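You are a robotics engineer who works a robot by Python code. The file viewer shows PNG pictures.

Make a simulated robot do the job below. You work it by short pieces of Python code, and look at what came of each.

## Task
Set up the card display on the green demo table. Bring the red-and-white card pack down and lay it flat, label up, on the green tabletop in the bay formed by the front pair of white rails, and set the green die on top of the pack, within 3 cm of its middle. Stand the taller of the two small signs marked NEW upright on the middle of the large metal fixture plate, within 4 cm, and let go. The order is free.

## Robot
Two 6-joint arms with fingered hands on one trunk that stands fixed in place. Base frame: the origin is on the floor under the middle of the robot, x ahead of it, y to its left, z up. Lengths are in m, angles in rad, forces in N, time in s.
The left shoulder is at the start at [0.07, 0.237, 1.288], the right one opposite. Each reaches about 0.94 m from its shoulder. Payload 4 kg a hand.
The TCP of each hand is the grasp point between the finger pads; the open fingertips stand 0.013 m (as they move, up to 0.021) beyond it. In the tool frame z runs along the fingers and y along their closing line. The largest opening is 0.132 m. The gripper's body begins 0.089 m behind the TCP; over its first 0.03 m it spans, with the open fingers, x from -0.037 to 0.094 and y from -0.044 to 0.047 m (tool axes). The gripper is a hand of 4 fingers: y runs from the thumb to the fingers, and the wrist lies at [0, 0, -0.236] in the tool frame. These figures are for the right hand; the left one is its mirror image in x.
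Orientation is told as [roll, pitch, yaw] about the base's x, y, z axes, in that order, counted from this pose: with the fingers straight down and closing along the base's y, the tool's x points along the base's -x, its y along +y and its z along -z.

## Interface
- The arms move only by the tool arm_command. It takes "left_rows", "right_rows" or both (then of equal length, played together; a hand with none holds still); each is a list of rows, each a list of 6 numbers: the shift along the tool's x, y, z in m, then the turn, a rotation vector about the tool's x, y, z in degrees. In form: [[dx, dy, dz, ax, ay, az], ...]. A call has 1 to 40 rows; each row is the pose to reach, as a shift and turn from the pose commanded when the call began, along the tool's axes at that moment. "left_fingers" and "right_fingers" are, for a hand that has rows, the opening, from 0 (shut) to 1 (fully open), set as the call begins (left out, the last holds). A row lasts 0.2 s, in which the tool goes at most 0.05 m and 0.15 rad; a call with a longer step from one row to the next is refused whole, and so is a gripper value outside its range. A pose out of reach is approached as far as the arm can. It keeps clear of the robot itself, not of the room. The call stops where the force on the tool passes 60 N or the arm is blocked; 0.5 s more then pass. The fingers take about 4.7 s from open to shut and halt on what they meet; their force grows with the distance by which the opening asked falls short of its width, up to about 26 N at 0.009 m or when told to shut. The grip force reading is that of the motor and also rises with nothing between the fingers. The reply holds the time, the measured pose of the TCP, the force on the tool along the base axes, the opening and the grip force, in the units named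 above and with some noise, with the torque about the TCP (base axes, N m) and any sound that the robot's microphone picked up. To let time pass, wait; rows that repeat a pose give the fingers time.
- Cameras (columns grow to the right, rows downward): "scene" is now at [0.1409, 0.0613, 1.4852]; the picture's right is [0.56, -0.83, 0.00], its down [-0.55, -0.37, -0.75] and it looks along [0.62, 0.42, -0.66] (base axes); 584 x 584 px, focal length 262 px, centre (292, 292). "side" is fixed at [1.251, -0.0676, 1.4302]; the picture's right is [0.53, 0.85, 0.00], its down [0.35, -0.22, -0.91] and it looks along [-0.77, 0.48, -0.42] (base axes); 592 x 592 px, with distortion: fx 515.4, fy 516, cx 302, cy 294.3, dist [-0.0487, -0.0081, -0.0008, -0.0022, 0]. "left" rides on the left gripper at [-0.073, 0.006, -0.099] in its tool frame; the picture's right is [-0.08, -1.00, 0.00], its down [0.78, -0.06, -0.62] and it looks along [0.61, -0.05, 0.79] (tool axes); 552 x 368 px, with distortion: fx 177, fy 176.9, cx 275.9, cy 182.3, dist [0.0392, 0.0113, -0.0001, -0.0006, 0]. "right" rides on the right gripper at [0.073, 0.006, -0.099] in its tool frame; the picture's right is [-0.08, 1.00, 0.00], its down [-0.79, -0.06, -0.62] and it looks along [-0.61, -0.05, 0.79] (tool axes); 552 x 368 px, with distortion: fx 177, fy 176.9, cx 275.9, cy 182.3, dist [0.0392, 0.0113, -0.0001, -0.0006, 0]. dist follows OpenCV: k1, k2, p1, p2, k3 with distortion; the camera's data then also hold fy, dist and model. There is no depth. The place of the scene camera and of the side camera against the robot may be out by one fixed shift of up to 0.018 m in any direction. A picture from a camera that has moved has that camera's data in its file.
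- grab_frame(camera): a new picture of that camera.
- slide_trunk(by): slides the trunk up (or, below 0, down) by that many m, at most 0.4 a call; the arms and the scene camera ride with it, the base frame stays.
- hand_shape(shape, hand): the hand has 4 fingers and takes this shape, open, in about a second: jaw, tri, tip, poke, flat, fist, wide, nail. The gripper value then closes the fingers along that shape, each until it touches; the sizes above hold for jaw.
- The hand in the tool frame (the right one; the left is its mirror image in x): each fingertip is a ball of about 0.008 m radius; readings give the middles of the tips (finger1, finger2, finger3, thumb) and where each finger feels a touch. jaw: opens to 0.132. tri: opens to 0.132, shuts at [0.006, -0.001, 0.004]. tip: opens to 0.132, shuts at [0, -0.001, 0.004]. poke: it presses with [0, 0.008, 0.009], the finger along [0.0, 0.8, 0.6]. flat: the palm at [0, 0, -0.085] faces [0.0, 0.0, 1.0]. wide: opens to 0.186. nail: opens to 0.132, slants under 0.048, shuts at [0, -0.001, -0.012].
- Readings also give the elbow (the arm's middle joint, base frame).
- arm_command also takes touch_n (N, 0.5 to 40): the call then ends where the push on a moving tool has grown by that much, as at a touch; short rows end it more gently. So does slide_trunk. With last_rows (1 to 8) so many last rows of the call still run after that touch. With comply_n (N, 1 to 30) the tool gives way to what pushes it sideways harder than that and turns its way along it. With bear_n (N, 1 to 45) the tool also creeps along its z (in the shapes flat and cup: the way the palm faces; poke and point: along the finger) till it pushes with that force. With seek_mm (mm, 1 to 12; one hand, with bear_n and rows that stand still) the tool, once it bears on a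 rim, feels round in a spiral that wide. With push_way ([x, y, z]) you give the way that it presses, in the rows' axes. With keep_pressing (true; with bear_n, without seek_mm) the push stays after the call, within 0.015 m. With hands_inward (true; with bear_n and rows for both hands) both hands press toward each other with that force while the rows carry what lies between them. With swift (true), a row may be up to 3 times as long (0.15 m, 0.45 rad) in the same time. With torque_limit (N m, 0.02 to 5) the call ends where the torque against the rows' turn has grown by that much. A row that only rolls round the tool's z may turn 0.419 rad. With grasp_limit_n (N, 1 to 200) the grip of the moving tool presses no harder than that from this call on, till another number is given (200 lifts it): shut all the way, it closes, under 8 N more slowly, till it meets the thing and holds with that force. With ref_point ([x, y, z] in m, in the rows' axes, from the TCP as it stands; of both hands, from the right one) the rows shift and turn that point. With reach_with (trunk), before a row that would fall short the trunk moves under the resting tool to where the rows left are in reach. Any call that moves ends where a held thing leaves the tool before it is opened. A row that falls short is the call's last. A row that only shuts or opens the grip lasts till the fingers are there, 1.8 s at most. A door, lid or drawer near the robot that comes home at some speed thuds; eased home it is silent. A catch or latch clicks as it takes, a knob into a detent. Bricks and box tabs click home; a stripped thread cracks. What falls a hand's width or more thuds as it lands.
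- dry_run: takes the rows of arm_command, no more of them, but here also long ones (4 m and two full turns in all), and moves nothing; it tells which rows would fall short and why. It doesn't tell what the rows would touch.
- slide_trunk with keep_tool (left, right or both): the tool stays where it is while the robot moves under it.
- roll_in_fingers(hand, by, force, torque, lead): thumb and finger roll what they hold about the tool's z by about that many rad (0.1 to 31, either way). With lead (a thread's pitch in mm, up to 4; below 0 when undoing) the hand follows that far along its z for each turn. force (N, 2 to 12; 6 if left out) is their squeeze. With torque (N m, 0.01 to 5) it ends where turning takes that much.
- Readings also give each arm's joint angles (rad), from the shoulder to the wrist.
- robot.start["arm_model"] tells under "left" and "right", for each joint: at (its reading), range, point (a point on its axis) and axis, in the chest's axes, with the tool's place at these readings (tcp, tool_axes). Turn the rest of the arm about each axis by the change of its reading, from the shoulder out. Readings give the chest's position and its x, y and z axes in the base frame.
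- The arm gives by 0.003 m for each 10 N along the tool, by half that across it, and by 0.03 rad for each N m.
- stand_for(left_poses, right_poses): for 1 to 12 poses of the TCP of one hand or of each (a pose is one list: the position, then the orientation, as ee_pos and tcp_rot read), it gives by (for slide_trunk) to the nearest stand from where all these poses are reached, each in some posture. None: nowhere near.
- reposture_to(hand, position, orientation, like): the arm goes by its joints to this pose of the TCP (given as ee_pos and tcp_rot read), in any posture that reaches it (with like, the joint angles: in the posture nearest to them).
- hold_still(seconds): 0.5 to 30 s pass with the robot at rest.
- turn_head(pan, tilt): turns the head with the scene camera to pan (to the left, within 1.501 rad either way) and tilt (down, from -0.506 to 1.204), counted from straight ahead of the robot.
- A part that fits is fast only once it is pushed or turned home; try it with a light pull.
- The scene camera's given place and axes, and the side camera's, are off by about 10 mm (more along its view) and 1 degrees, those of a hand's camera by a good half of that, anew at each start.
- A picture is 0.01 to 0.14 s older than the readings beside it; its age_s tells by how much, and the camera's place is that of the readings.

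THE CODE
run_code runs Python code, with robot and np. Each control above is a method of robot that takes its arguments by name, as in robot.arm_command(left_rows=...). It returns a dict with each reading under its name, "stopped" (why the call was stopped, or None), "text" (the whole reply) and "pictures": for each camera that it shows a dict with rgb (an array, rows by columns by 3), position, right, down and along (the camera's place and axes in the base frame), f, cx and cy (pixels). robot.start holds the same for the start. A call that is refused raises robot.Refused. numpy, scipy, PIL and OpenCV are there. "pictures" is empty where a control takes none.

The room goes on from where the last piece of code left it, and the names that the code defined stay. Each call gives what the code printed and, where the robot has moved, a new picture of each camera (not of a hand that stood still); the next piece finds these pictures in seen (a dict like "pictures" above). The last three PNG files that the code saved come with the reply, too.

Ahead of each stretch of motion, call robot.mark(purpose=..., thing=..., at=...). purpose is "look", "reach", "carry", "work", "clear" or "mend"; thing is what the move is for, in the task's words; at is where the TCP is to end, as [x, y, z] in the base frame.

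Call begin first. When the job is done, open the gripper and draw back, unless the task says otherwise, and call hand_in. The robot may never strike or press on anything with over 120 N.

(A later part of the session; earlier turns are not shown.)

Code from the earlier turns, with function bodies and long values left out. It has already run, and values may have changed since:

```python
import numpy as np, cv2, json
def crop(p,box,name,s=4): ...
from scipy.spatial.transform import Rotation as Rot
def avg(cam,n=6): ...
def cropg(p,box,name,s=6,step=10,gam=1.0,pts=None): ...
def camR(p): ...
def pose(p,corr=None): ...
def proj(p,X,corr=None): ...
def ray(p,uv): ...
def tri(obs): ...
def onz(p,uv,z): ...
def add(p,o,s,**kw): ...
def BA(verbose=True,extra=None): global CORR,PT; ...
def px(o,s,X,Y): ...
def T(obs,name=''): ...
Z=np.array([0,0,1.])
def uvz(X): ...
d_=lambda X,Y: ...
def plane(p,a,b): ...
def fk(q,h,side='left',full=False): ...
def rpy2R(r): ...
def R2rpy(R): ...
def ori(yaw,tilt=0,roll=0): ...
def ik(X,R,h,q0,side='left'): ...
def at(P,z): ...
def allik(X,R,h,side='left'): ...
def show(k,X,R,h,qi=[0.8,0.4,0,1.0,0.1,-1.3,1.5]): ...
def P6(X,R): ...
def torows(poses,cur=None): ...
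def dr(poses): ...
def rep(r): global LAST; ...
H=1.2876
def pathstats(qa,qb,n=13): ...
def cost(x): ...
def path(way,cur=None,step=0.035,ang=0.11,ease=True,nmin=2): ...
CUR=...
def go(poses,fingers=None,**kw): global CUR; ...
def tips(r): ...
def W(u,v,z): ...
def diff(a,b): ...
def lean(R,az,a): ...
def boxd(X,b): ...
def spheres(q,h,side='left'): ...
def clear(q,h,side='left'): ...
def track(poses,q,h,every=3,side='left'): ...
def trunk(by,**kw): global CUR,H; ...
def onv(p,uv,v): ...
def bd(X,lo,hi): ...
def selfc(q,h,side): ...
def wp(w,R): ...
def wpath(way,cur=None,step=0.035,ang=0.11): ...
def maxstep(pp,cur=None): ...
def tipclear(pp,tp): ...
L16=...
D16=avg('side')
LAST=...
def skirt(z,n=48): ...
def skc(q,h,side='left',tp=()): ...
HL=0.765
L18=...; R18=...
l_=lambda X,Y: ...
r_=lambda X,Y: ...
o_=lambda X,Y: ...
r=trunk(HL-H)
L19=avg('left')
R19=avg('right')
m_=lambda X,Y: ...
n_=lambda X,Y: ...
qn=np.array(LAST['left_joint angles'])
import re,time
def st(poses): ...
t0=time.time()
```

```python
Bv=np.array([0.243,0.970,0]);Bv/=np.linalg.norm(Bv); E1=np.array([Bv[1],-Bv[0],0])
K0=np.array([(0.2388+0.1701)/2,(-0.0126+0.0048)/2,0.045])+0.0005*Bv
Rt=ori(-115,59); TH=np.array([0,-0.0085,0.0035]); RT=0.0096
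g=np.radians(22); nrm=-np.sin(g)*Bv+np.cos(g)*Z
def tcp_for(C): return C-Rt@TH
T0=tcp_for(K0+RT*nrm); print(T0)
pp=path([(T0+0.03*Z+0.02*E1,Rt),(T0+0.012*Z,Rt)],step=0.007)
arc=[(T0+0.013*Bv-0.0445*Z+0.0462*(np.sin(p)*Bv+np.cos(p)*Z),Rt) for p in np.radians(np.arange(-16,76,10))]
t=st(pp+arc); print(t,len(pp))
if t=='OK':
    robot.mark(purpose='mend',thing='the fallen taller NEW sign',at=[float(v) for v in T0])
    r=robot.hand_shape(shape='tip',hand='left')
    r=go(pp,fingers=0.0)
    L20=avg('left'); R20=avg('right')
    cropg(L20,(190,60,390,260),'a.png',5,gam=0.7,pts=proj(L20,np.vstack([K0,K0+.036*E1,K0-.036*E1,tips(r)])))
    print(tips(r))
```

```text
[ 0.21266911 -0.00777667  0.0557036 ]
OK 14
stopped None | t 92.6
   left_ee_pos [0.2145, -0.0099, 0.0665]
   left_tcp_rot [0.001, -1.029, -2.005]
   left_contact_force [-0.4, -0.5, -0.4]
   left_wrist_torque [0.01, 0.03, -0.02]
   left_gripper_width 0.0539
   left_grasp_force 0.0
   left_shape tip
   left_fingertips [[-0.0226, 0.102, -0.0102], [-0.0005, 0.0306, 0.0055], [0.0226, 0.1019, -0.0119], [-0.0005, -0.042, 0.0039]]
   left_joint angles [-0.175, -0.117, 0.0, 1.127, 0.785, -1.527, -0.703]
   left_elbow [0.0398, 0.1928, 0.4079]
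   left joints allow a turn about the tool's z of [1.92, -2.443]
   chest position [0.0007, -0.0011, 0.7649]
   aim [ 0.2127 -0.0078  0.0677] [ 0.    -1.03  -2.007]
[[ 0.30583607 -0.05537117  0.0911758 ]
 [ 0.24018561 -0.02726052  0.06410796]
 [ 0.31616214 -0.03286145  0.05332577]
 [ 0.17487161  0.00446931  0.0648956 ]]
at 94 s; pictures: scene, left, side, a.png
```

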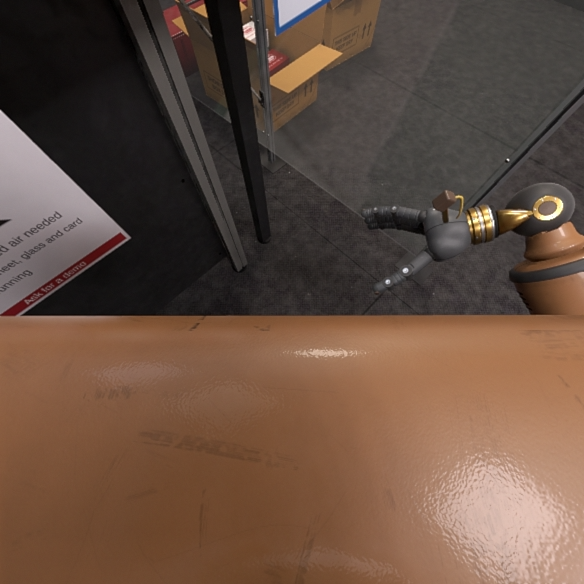

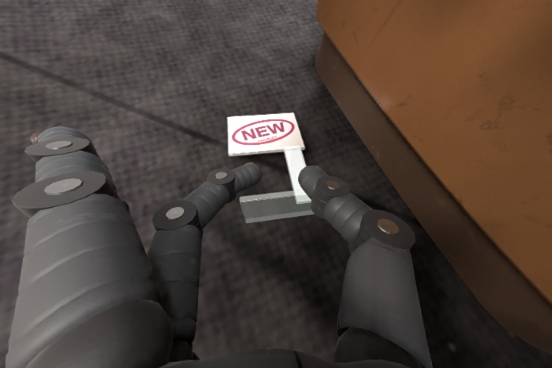

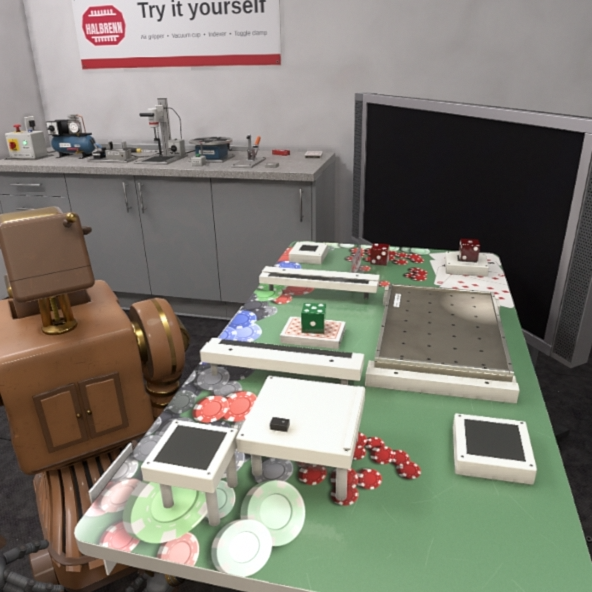

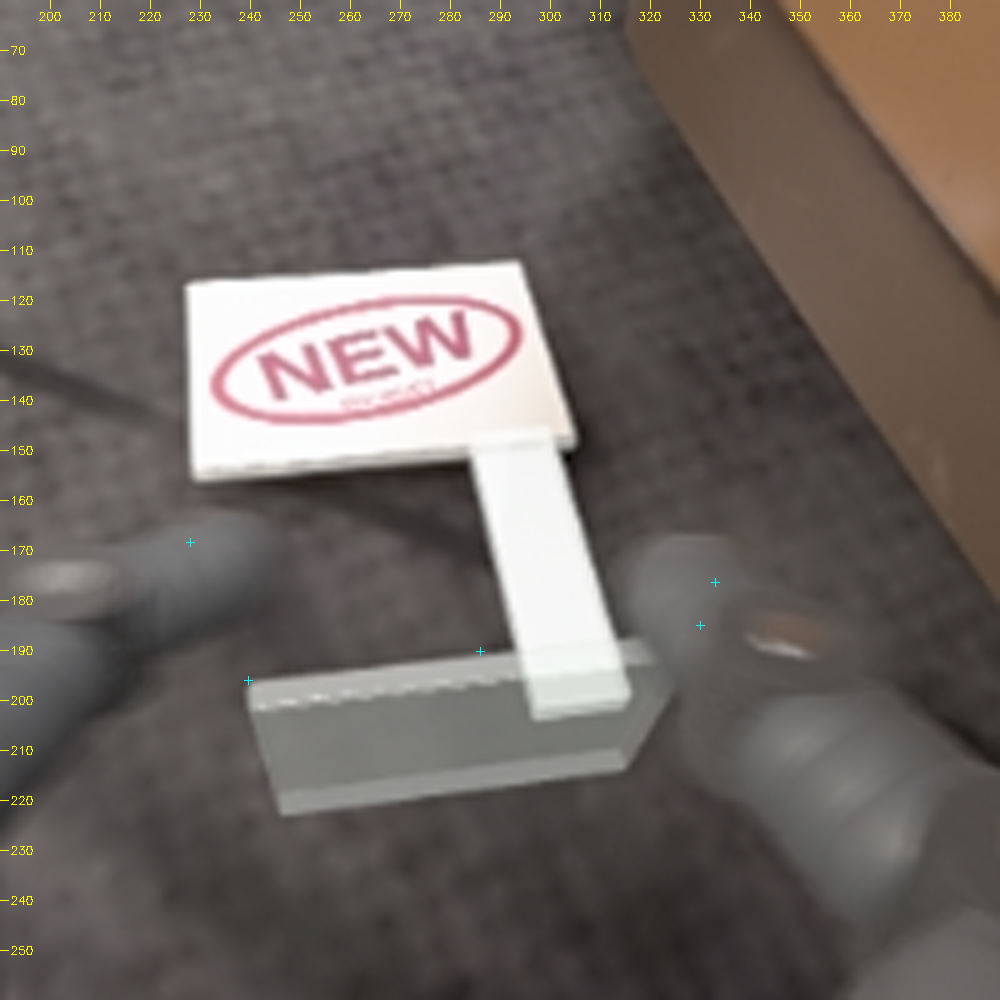

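```python
CUR[0]=CUR[0]+np.array([.002,-.0017,-.0013])
K0=K0+0.001*Bv; T0=tcp_for(K0+RT*nrm)
r=go([(T0+z*Z,Rt) for z in (0.010,0.009,0.008,0.007,0.006,0.0045,0.003,0.002,0.001,0,-0.001,-0.002)],touch_n=2.0)
print(tips(r))
def touches(r):
    return [None if t is None else (np.array(r['left_ee_pos'])+rpy2R(r['left_tcp_rot'])@t).round(4) for t in r.get('left_touch',[None]*4)]
print(touches(r),K0)
L21=avg('left',3); R21=avg('right',3)
cropg(L21,(190,60,390,260),'a.png',5,gam=0.7,pts=proj(L21,np.vstack([K0,K0+.036*E1,K0-.036*E1,tips(r)])))
```

```text
stopped stopped in row 11 (left hand): the force on the tool changed by as much as was asked; the commanded pose now lies on the row's line, as far along as the tool got | t 97.0
   left_ee_pos [0.2138, -0.0077, 0.0578]
   left_tcp_rot [-0.001, -1.031, -2.003]
   left_contact_force [0.6, -0.8, 1.4]
   left_wrist_torque [-0.02, 0.03, 0.03]
   left_gripper_width 0.0
   left_grasp_force 3.2
   left_shape tip
   left_fingertips [[-0.0227, 0.093, -0.0041], [-0.0007, 0.0042, 0.005], [0.0228, 0.0911, -0.0035], [0.0001, -0.0096, 0.0029]]
   left_joint angles [-0.159, -0.11, 0.0, 1.08, 0.796, -1.508, -0.726]
   left_elbow [0.0441, 0.1965, 0.4101]
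   left joints allow a turn about the tool's z of [1.92, -2.443]
   chest position [0.0007, -0.0011, 0.7649]
  * stopped in row 11 (left hand) the force on the tool changed by as much as was asked; the commanded pose now lies on the row's line, as far along as the tool got
   aim [ 0.2129 -0.0068  0.0537] [ 0.    -1.03  -2.007]
[[ 0.29480467 -0.05412978  0.07933181]
 [ 0.21566047 -0.0136818   0.05582851]
 [ 0.30265938 -0.0325647   0.0399939 ]
 [ 0.20406311 -0.00588236  0.05622867]]
[None, None, None, None] [ 0.20481451 -0.00244496  0.045     ]
at 97 s; pictures: scene, left, side, a.png
```

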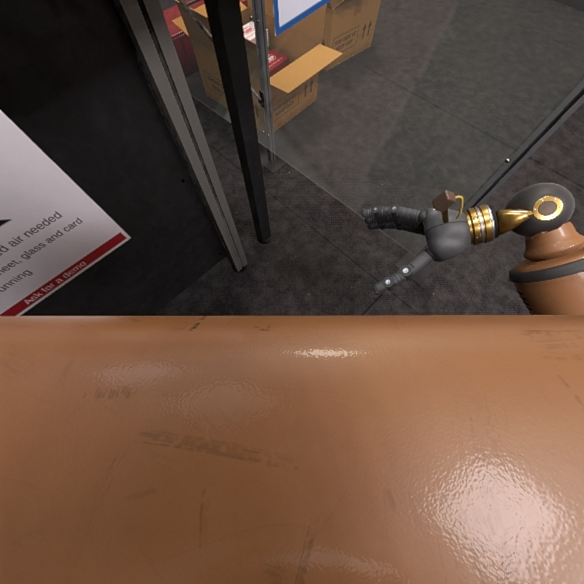

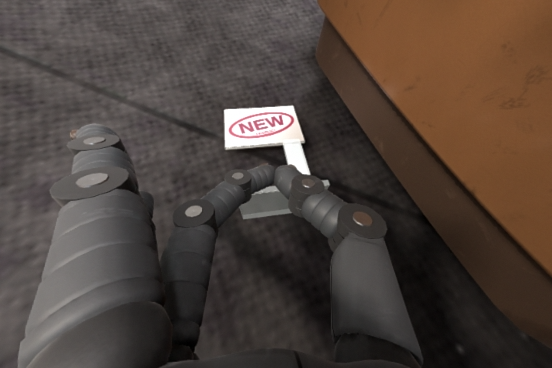

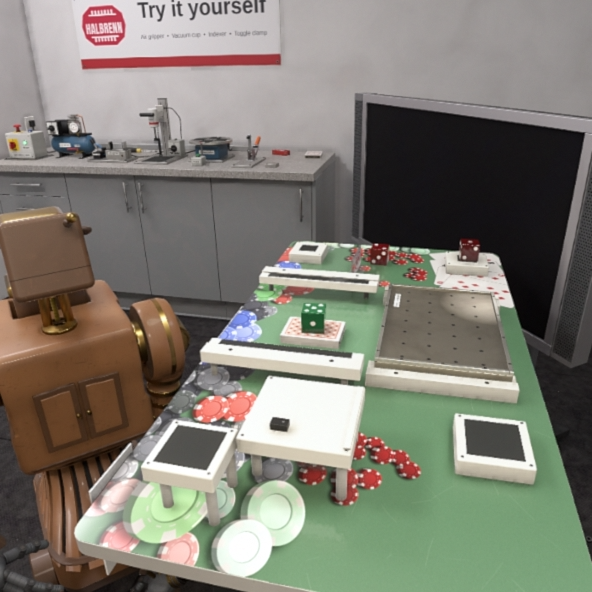

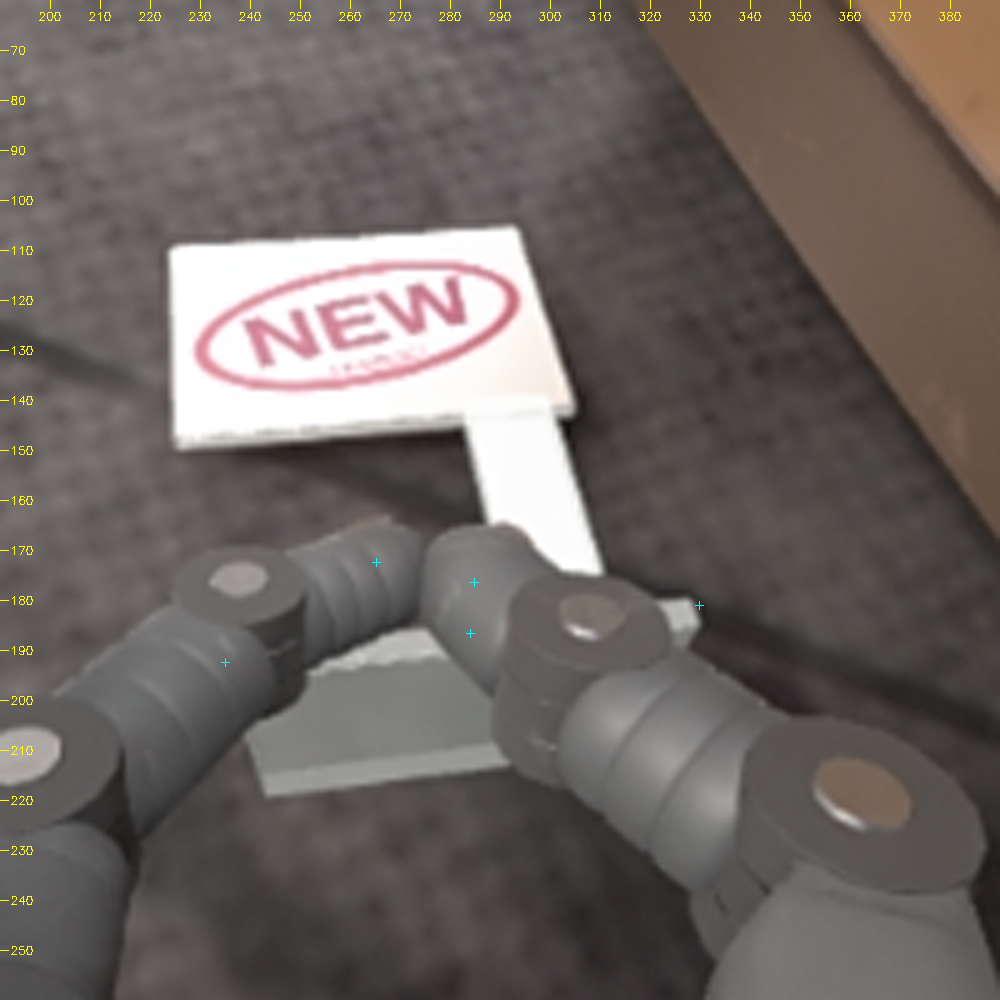

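```python
RHO=0.0462; ph0=np.radians(-16)
Cst=at(CUR[0],0.0548)+Rt@TH
def arcpose(deg,roll=0,dr_=0):
    p=np.radians(deg); C=Cst+RHO*((np.sin(p)-np.sin(ph0))*Bv+(np.cos(p)-np.cos(ph0))*Z)+dr_*(np.sin(p)*Bv+np.cos(p)*Z)
    R=Rt@Rot.from_rotvec([0,0,np.radians(roll)]).as_matrix()
    return (C-R@TH,R)
print(arcpose(0,8)[1][:,1])
pp=[(at(CUR[0],0.056),Rt)]+[arcpose(d) for d in (-16,-14,-10,-5,0,5,10,15,19,22)]
print(st(pp))
r=go(pp); print(touches(r))
L22=avg('left',3); R22=avg('right',3)
cropg(R22,(180,130,290,240),'b.png',8,gam=0.7)
```

```text
[ 0.86719462 -0.48346901  0.11929463]
OK
stopped None | t 99.7
   left_ee_pos [0.2199, 0.0228, 0.0521]
   left_tcp_rot [0.001, -1.024, -2.009]
   left_contact_force [0.3, -0.2, -0.6]
   left_wrist_torque [0.0, 0.0, 0.01]
   left_gripper_width 0.0165
   left_grasp_force 25.9
   left_shape tip
   left_fingertips [[-0.0232, 0.1021, -0.0112], [0.0, 0.006, 0.0038], [0.0233, 0.1008, -0.0109], [0.0001, -0.0212, 0.0018]]
   left_joint angles [-0.136, -0.058, 0.0, 1.058, 0.834, -1.522, -0.747]
   left_elbow [0.0529, 0.2176, 0.4069]
   left joints allow a turn about the tool's z of [1.92, -2.443]
   chest position [0.0007, -0.0011, 0.7649]
   aim [0.2211 0.0214 0.0532] [ 0.    -1.03  -2.007]
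[None, None, None, None]
at 100 s; pictures: scene, left, side, b.png
```

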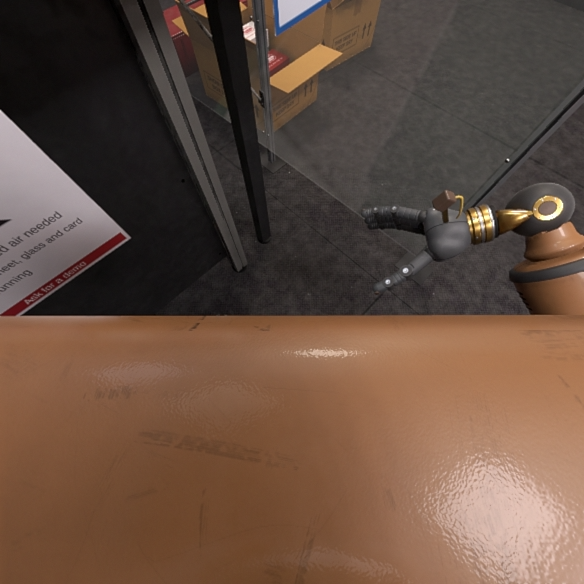

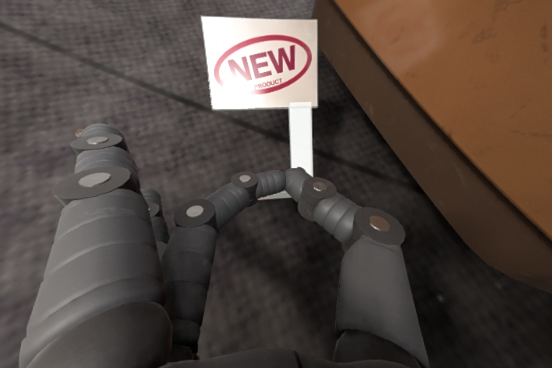

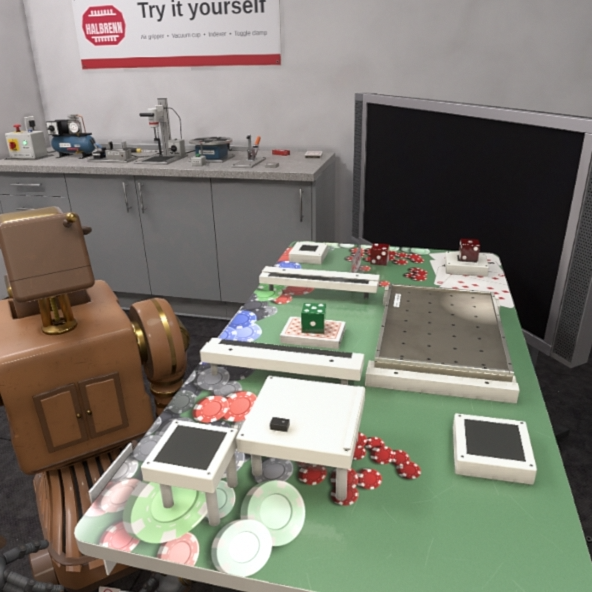

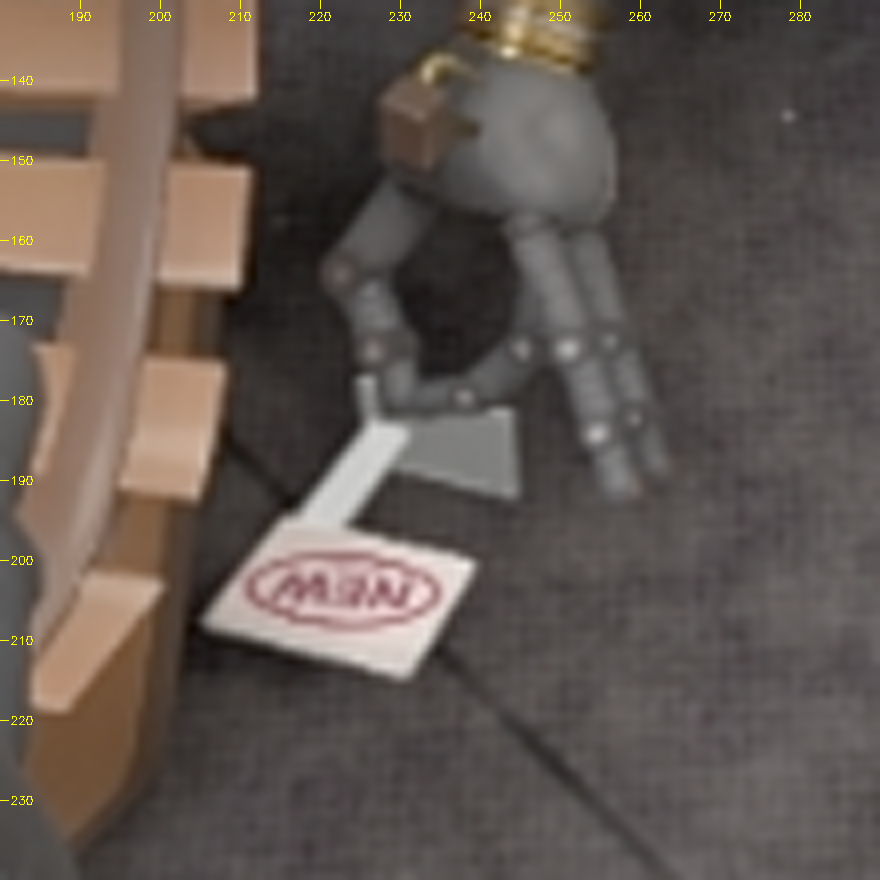

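```python
L23=avg('left',3)
print(L23['age_s'])
cropg(L23,(170,0,420,260),'a.png',4,gam=0.7,pts=proj(L23,tips(LAST)))
print(tips(LAST))
```

```text
0.033
[[ 0.31132087 -0.02269878  0.07779388]
 [ 0.22396141  0.0173179   0.0501273 ]
 [ 0.32029375 -0.00048696  0.03791716]
 [ 0.20006669  0.03043309  0.05106764]]
at 103 s; pictures: a.png
```

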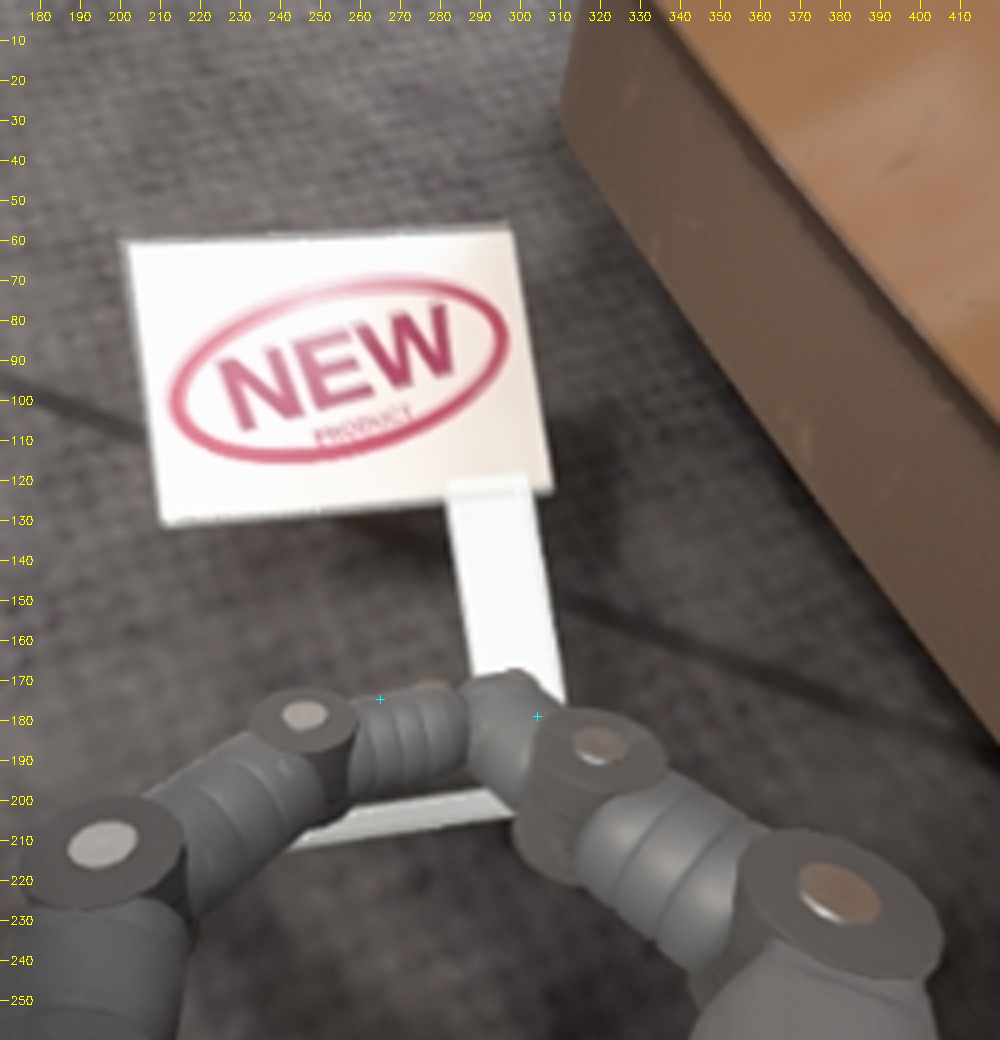

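```python
r=robot.hold_still(seconds=0.5); rep(r); print(tips(r),touches(r))
L24=avg('left',2); R24=avg('right',3)
cropg(L24,(170,0,420,260),'a.png',4,gam=0.7,pts=proj(L24,tips(LAST)))
cropg(R24,(180,130,290,240),'b.png',8,gam=0.7,pts=proj(R24,tips(LAST)))
cropg(L22,(170,0,420,260),'c.png',4,gam=0.7)
```

```text
stopped None | t 105.4
   left_ee_pos [0.22, 0.0228, 0.0519]
   left_tcp_rot [0.003, -1.024, -2.009]
   left_contact_force [-0.2, 0.3, -0.2]
   left_mean force [-0.24, -0.01, 0.11]
   left_wrist_torque [0.0, 0.01, 0.0]
   left_gripper_width 0.0195
   left_grasp_force 25.1
   left_shape tip
   left_fingertips [[-0.0229, 0.0788, 0.0048], [0.0001, 0.006, 0.0028], [0.0228, 0.0788, 0.0025], [0.0004, -0.0221, 0.0023]]
   left_touch [None, None, None, [0.0096, -0.0283, -0.0053]]
   left_joint angles [-0.136, -0.058, 0.0, 1.056, 0.834, -1.522, -0.747]
   left_elbow [0.0546, 0.2146, 0.4069]
   chest position [0.0007, -0.0011, 0.7649]
[[ 0.284661   -0.02495364  0.06908821]
 [ 0.22445441  0.01814582  0.05036808]
 [ 0.29557086 -0.00165497  0.0312474 ]
 [ 0.19922505  0.0305324   0.05032796]] [None, None, None, array([0.1984, 0.0434, 0.0464])]
at 106 s; pictures: scene, side, a.png, b.png, c.png
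```

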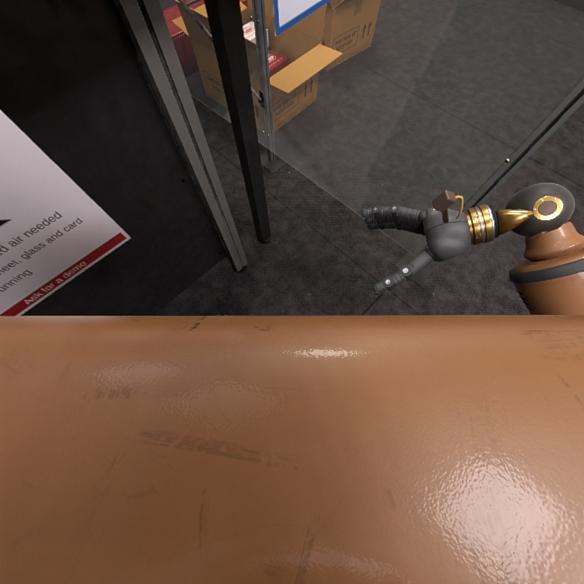

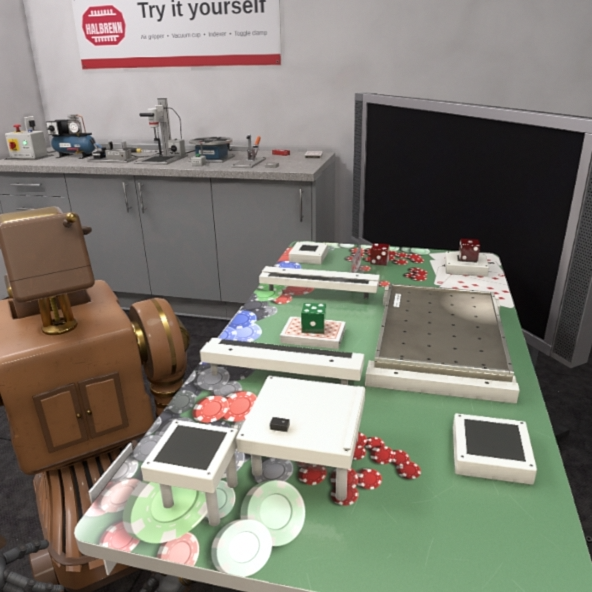

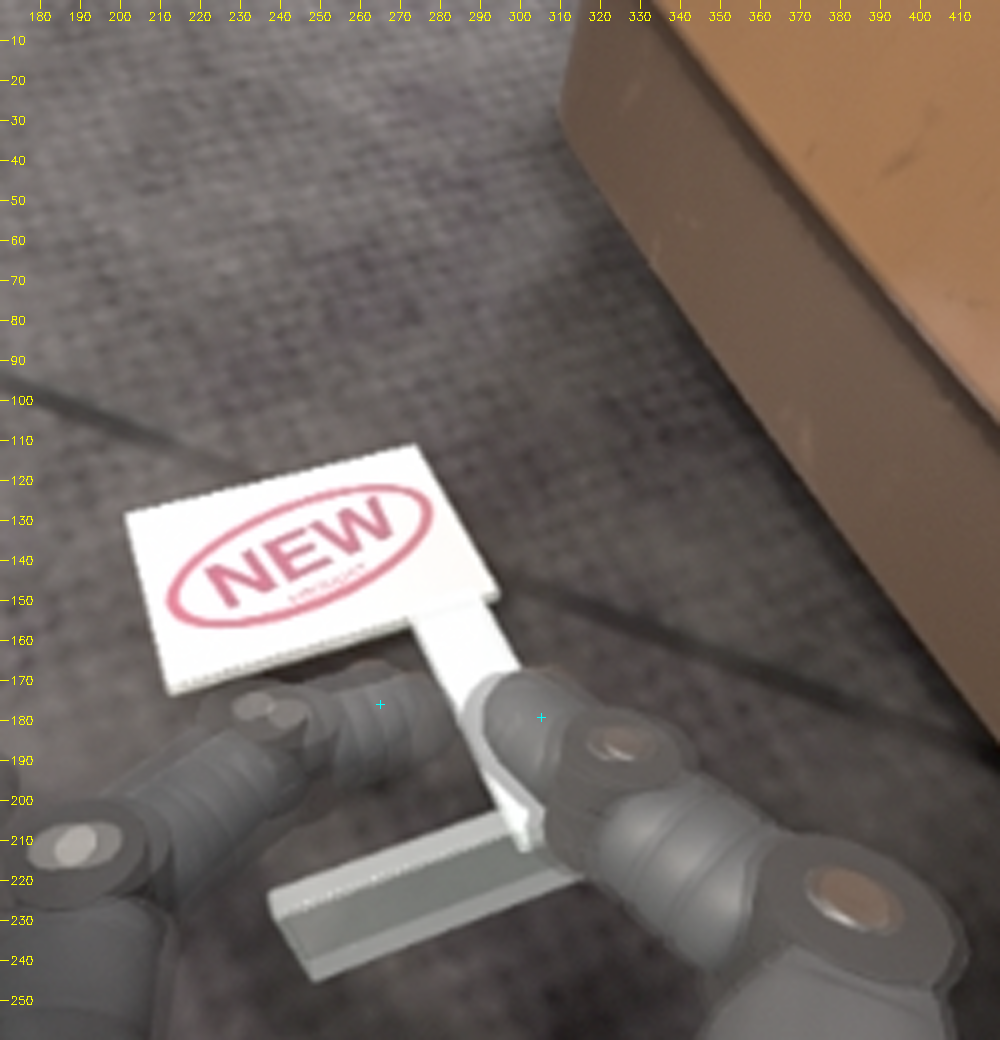

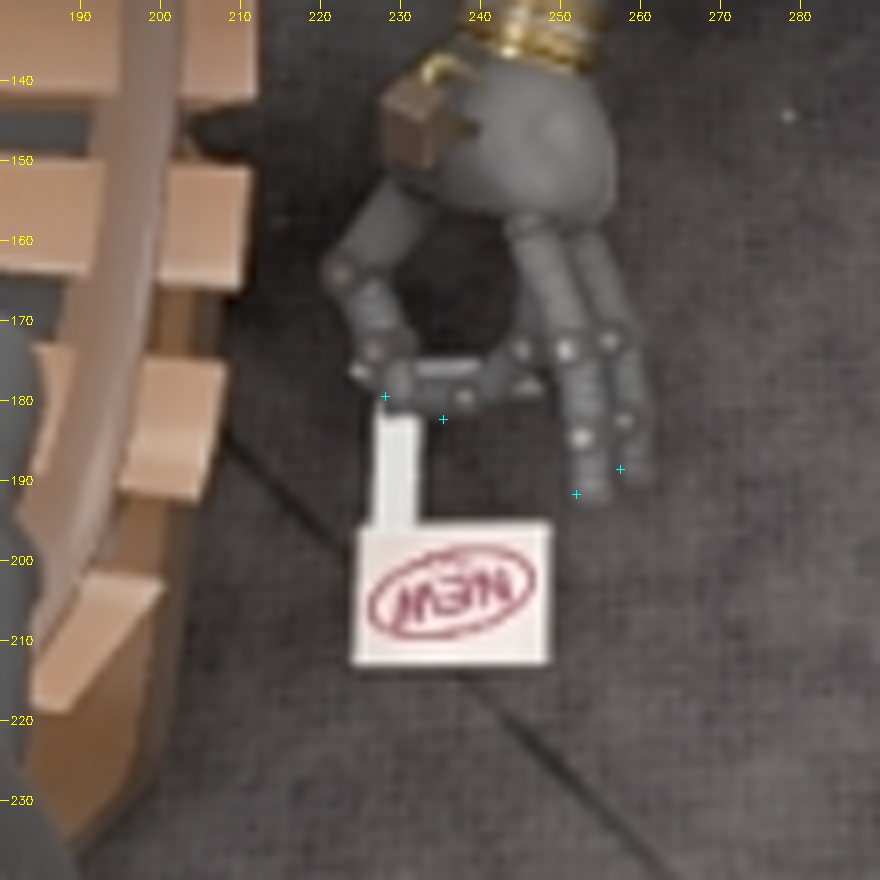

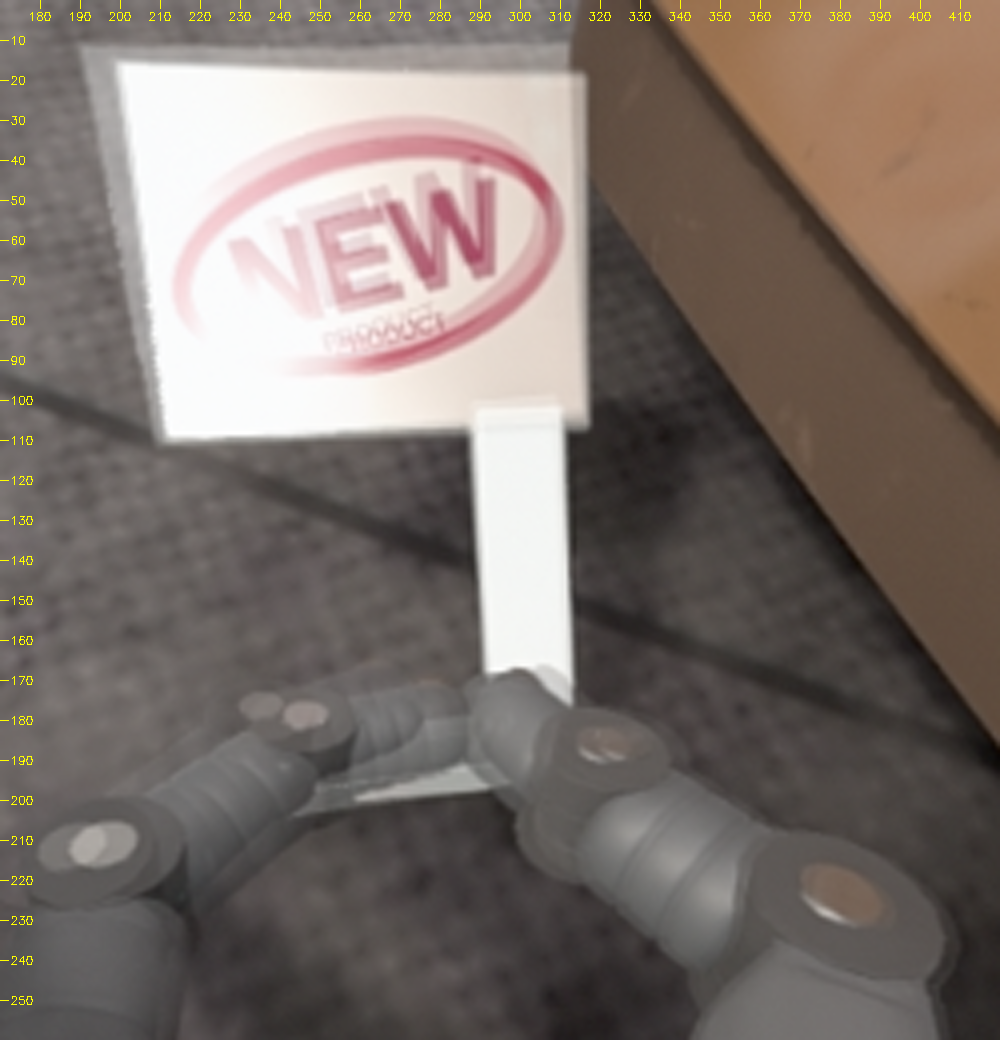

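```python
CUR[0]=np.array(LAST['left_ee_pos'])
r=go([(CUR[0]+z*Z+y*np.array([0.3,1,0]),Rt) for z,y in ((0.005,0),(0.011,0.003),(0.015,0.009),(0.016,0.012))],fingers=0.17)
L25=avg('left',4); R25=avg('right',4)
cropg(L25,(170,80,370,270),'a.png',5,gam=0.7,pts=proj(L25,tips(LAST)))
cropg(R25,(200,140,280,225),'b.png',11,gam=0.7,pts=proj(R25,tips(LAST)))
```

```text
stopped None | t 109.2
   left_ee_pos [0.2243, 0.0344, 0.0685]
   left_tcp_rot [0.001, -1.024, -2.009]
   left_contact_force [-1.1, 0.3, 1.0]
   left_wrist_torque [0.01, 0.01, -0.01]
   left_gripper_width 0.0244
   left_grasp_force 0.2
   left_shape tip
   left_fingertips [[-0.0226, 0.1025, -0.012], [0.0004, 0.0197, 0.0052], [0.0234, 0.1, -0.0098], [0.0002, -0.0225, 0.0033]]
   left_joint angles [-0.164, -0.037, 0.0, 1.145, 0.852, -1.571, -0.709]
   left_elbow [0.043, 0.2234, 0.406]
   left joints allow a turn about the tool's z of [2.094, -2.618]
   chest position [0.0007, -0.0011, 0.7649]
   aim [0.2236 0.0348 0.0679] [ 0.    -1.03  -2.007]
at 109 s; pictures: scene, left, side, a.png, b.png
```

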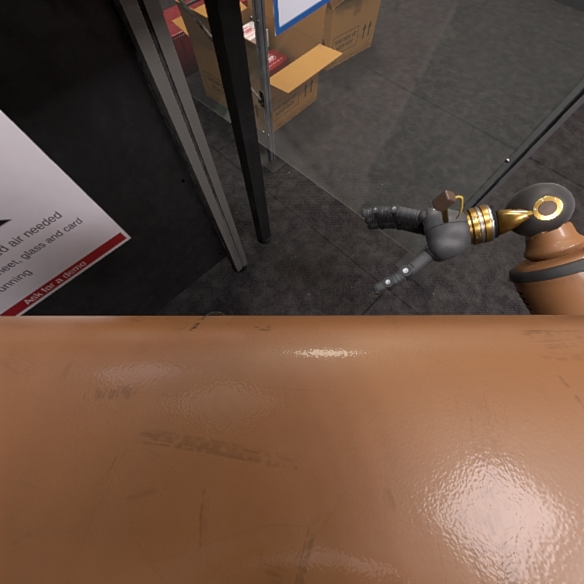

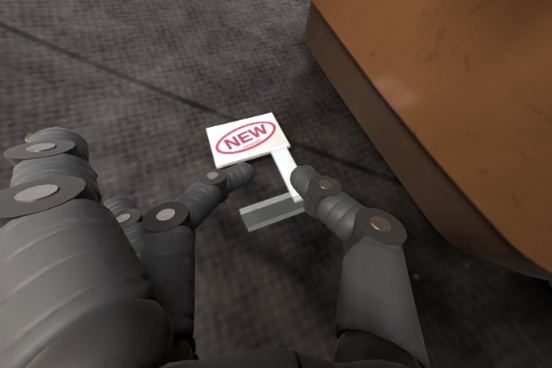

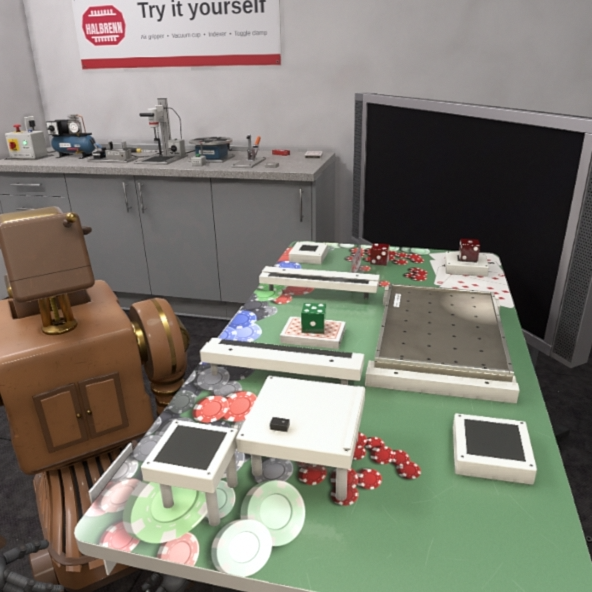

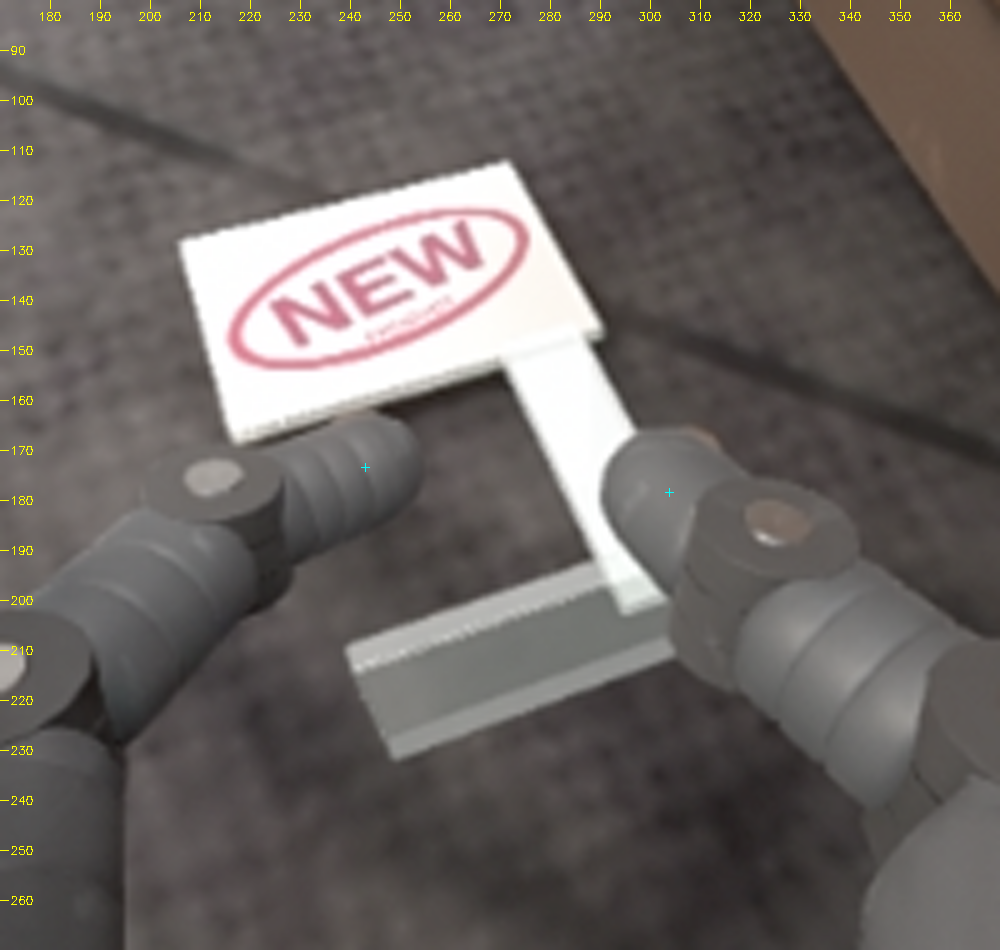

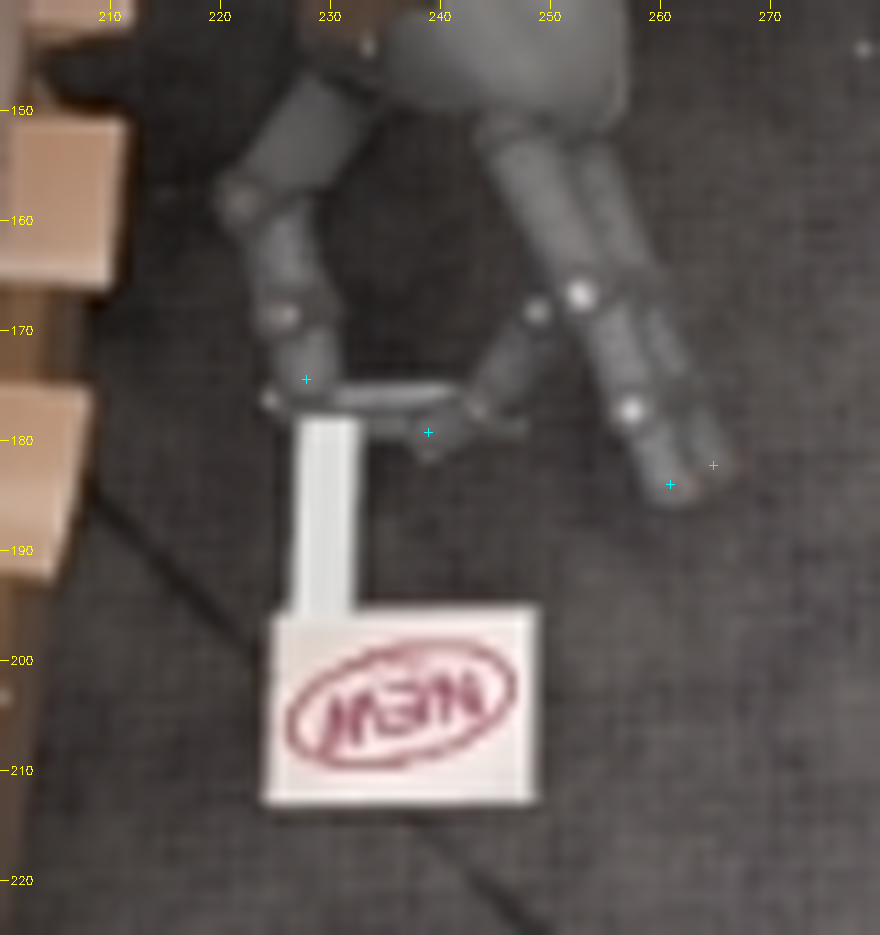

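```python
k_=lambda X,Y:(L25,px((170,80),5,X,Y))
Ka=onz(*k_(344,645),0.0453);Kb=onz(*k_(592,562),0.0453); La=onz(*k_(396,761),0.0008);Lb=onz(*k_(675,659),0.0008)
ca=onz(*k_(179,241),0.0035);cb=onz(*k_(510,160),0.0035)
print(Ka,Kb,La,Lb,ca,cb,[np.degrees(np.arctan2(d[1],d[0])).round(1) for d in (Ka-Kb,La-Lb,ca-cb)])
E1=(Ka-Kb)+(La-Lb)+(ca-cb);E1/=np.linalg.norm(E1);Bv=np.cross(Z,E1)
K0=Ka-0.0357*E1; print(K0,E1)
for yw in (-92,-97,-102,-107):
    R=ori(yw,58); o=[]
    C=K0+0.0096*(-0.37*Bv+0.93*Z)
    arc=[(C-0.004*R[:,2]+RHO*((np.sin(p)-np.sin(ph0))*Bv+(np.cos(p)-np.cos(ph0))*Z),R) for p in np.radians(np.arange(-16,76,15))]
    qn=np.array(LAST['left_joint angles'])
    print(yw,st(arc[:1]),st(arc),st([(K0+0.036*Bv+0.055*Z+0.003*Bv,R)]),[skc(ik(*a,H,qn)[0],H) for a in (arc[0],arc[-1],(K0+0.039*Bv+0.055*Z,R))])
```

```text
[0.25194327 0.03967393 0.0453    ] [0.21147882 0.04166307 0.0453    ] [0.25198873 0.05354183 0.0008    ] [0.19270572 0.05637515 0.0008    ] [ 0.25792642 -0.07470151  0.0035    ] [ 0.17654831 -0.07155314  0.0035    ] [np.float64(-2.8), np.float64(-2.7), np.float64(-2.2)]
[0.21627779 0.04124346 0.0453    ] [ 0.99903309 -0.04396465  0.        ]
-92 body:0.013 body:0.013/T-0.15 body:0.048/T0.1 [(0.015, 'fore'), (0.065, 'fore'), (-0.0, 'cam')]
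-97 body:0.012/T0.1 body:0.012/T0.05 body:0.046/T0.05 [(0.016, 'fore'), (0.066, 'fore'), (0.002, 'cam')]
-102 body:0.011 body:0.011/T0.05 body:0.042/T0.05 [(0.017, 'fore'), (0.067, 'fore'), (0.005, 'cam')]
-107 body:0.008/T0.05 body:0.008/P body:0.035/T0.05 [(0.017, 'fore'), (0.068, 'fore'), (0.008, 'cam')]
at 109 s; pictures: scene, side
```

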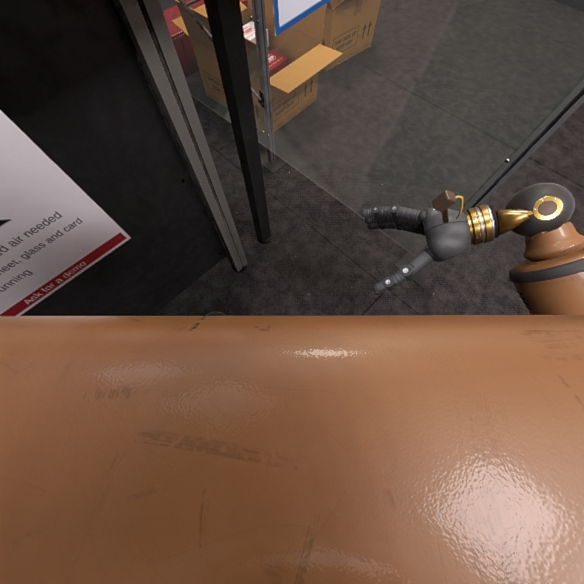

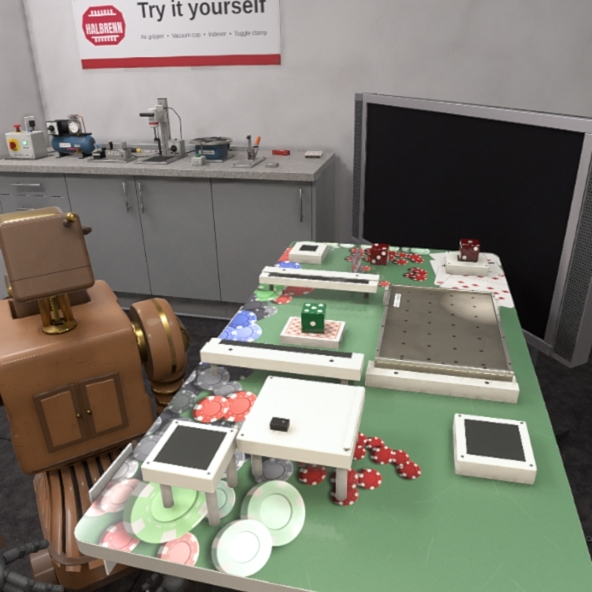

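```python
via=(np.array([.33,.08,.08]),ori(-110,58))
def lastok(poses):
    t=dr(poses)
    if t.startswith('every'): return True
    rows=t.split('short: row ')[1].split(' (')[0]
    return str(len(poses)) not in rows.split(', ')
qn=np.array(LAST['left_joint angles'])
for z in (0.055,0.105):
  for yw,a in ((-93,58),(-93,45),(-93,70),(-104,58),(-115,58)):
    o=[]
    for y in (0.04,0.08,0.12,0.16):
        lo,hi=0.12,0.32
        for _ in range(5):
            m=(lo+hi)/2
            if lastok([via,(np.array([.33,y,z]),ori(yw,a)),(np.array([m,y,z]),ori(yw,a))]): hi=m
            else: lo=m
        o.append((y,round(hi,3),(np.array([hi,y,z])-0.236*ori(yw,a)[:,2]).round(2).tolist()))
    print(z,yw,a,o)
```

```text
0.055 -93 58 [(0.04, 0.289, [0.3, 0.24, 0.18]), (0.08, 0.276, [0.29, 0.28, 0.18]), (0.12, 0.195, [0.21, 0.32, 0.18]), (0.16, 0.195, [0.21, 0.36, 0.18])]
0.055 -93 45 [(0.04, 0.289, [0.3, 0.21, 0.22]), (0.08, 0.289, [0.3, 0.25, 0.22]), (0.12, 0.251, [0.26, 0.29, 0.22]), (0.16, 0.195, [0.2, 0.33, 0.22])]
0.055 -93 70 [(0.04, 0.276, [0.29, 0.26, 0.14]), (0.08, 0.245, [0.26, 0.3, 0.14]), (0.12, 0.189, [0.2, 0.34, 0.14]), (0.16, 0.195, [0.21, 0.38, 0.14])]
0.055 -104 58 [(0.04, 0.251, [0.3, 0.23, 0.18]), (0.08, 0.239, [0.29, 0.27, 0.18]), (0.12, 0.182, [0.23, 0.31, 0.18]), (0.16, 0.189, [0.24, 0.35, 0.18])]
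0.055 -115 58 [(0.04, 0.214, [0.3, 0.22, 0.18]), (0.08, 0.208, [0.29, 0.26, 0.18]), (0.12, 0.182, [0.27, 0.3, 0.18]), (0.16, 0.176, [0.26, 0.34, 0.18])]
0.105 -93 58 [(0.04, 0.289, [0.3, 0.24, 0.23]), (0.08, 0.251, [0.26, 0.28, 0.23]), (0.12, 0.195, [0.21, 0.32, 0.23]), (0.16, 0.195, [0.21, 0.36, 0.23])]
0.105 -93 45 [(0.04, 0.22, [0.23, 0.21, 0.27]), (0.08, 0.22, [0.23, 0.25, 0.27]), (0.12, 0.195, [0.2, 0.29, 0.27]), (0.16, 0.195, [0.2, 0.33, 0.27])]
0.105 -93 70 [(0.04, 0.283, [0.29, 0.26, 0.19]), (0.08, 0.245, [0.26, 0.3, 0.19]), (0.12, 0.195, [0.21, 0.34, 0.19]), (0.16, 0.195, [0.21, 0.38, 0.19])]
0.105 -104 58 [(0.04, 0.251, [0.3, 0.23, 0.23]), (0.08, 0.226, [0.27, 0.27, 0.23]), (0.12, 0.182, [0.23, 0.31, 0.23]), (0.16, 0.189, [0.24, 0.35, 0.23])]
0.105 -115 58 [(0.04, 0.214, [0.3, 0.22, 0.23]), (0.08, 0.208, [0.29, 0.26, 0.23]), (0.12, 0.176, [0.26, 0.3, 0.23]), (0.16, 0.176, [0.26, 0.34, 0.23])]
at 109 s; pictures: scene, side
```

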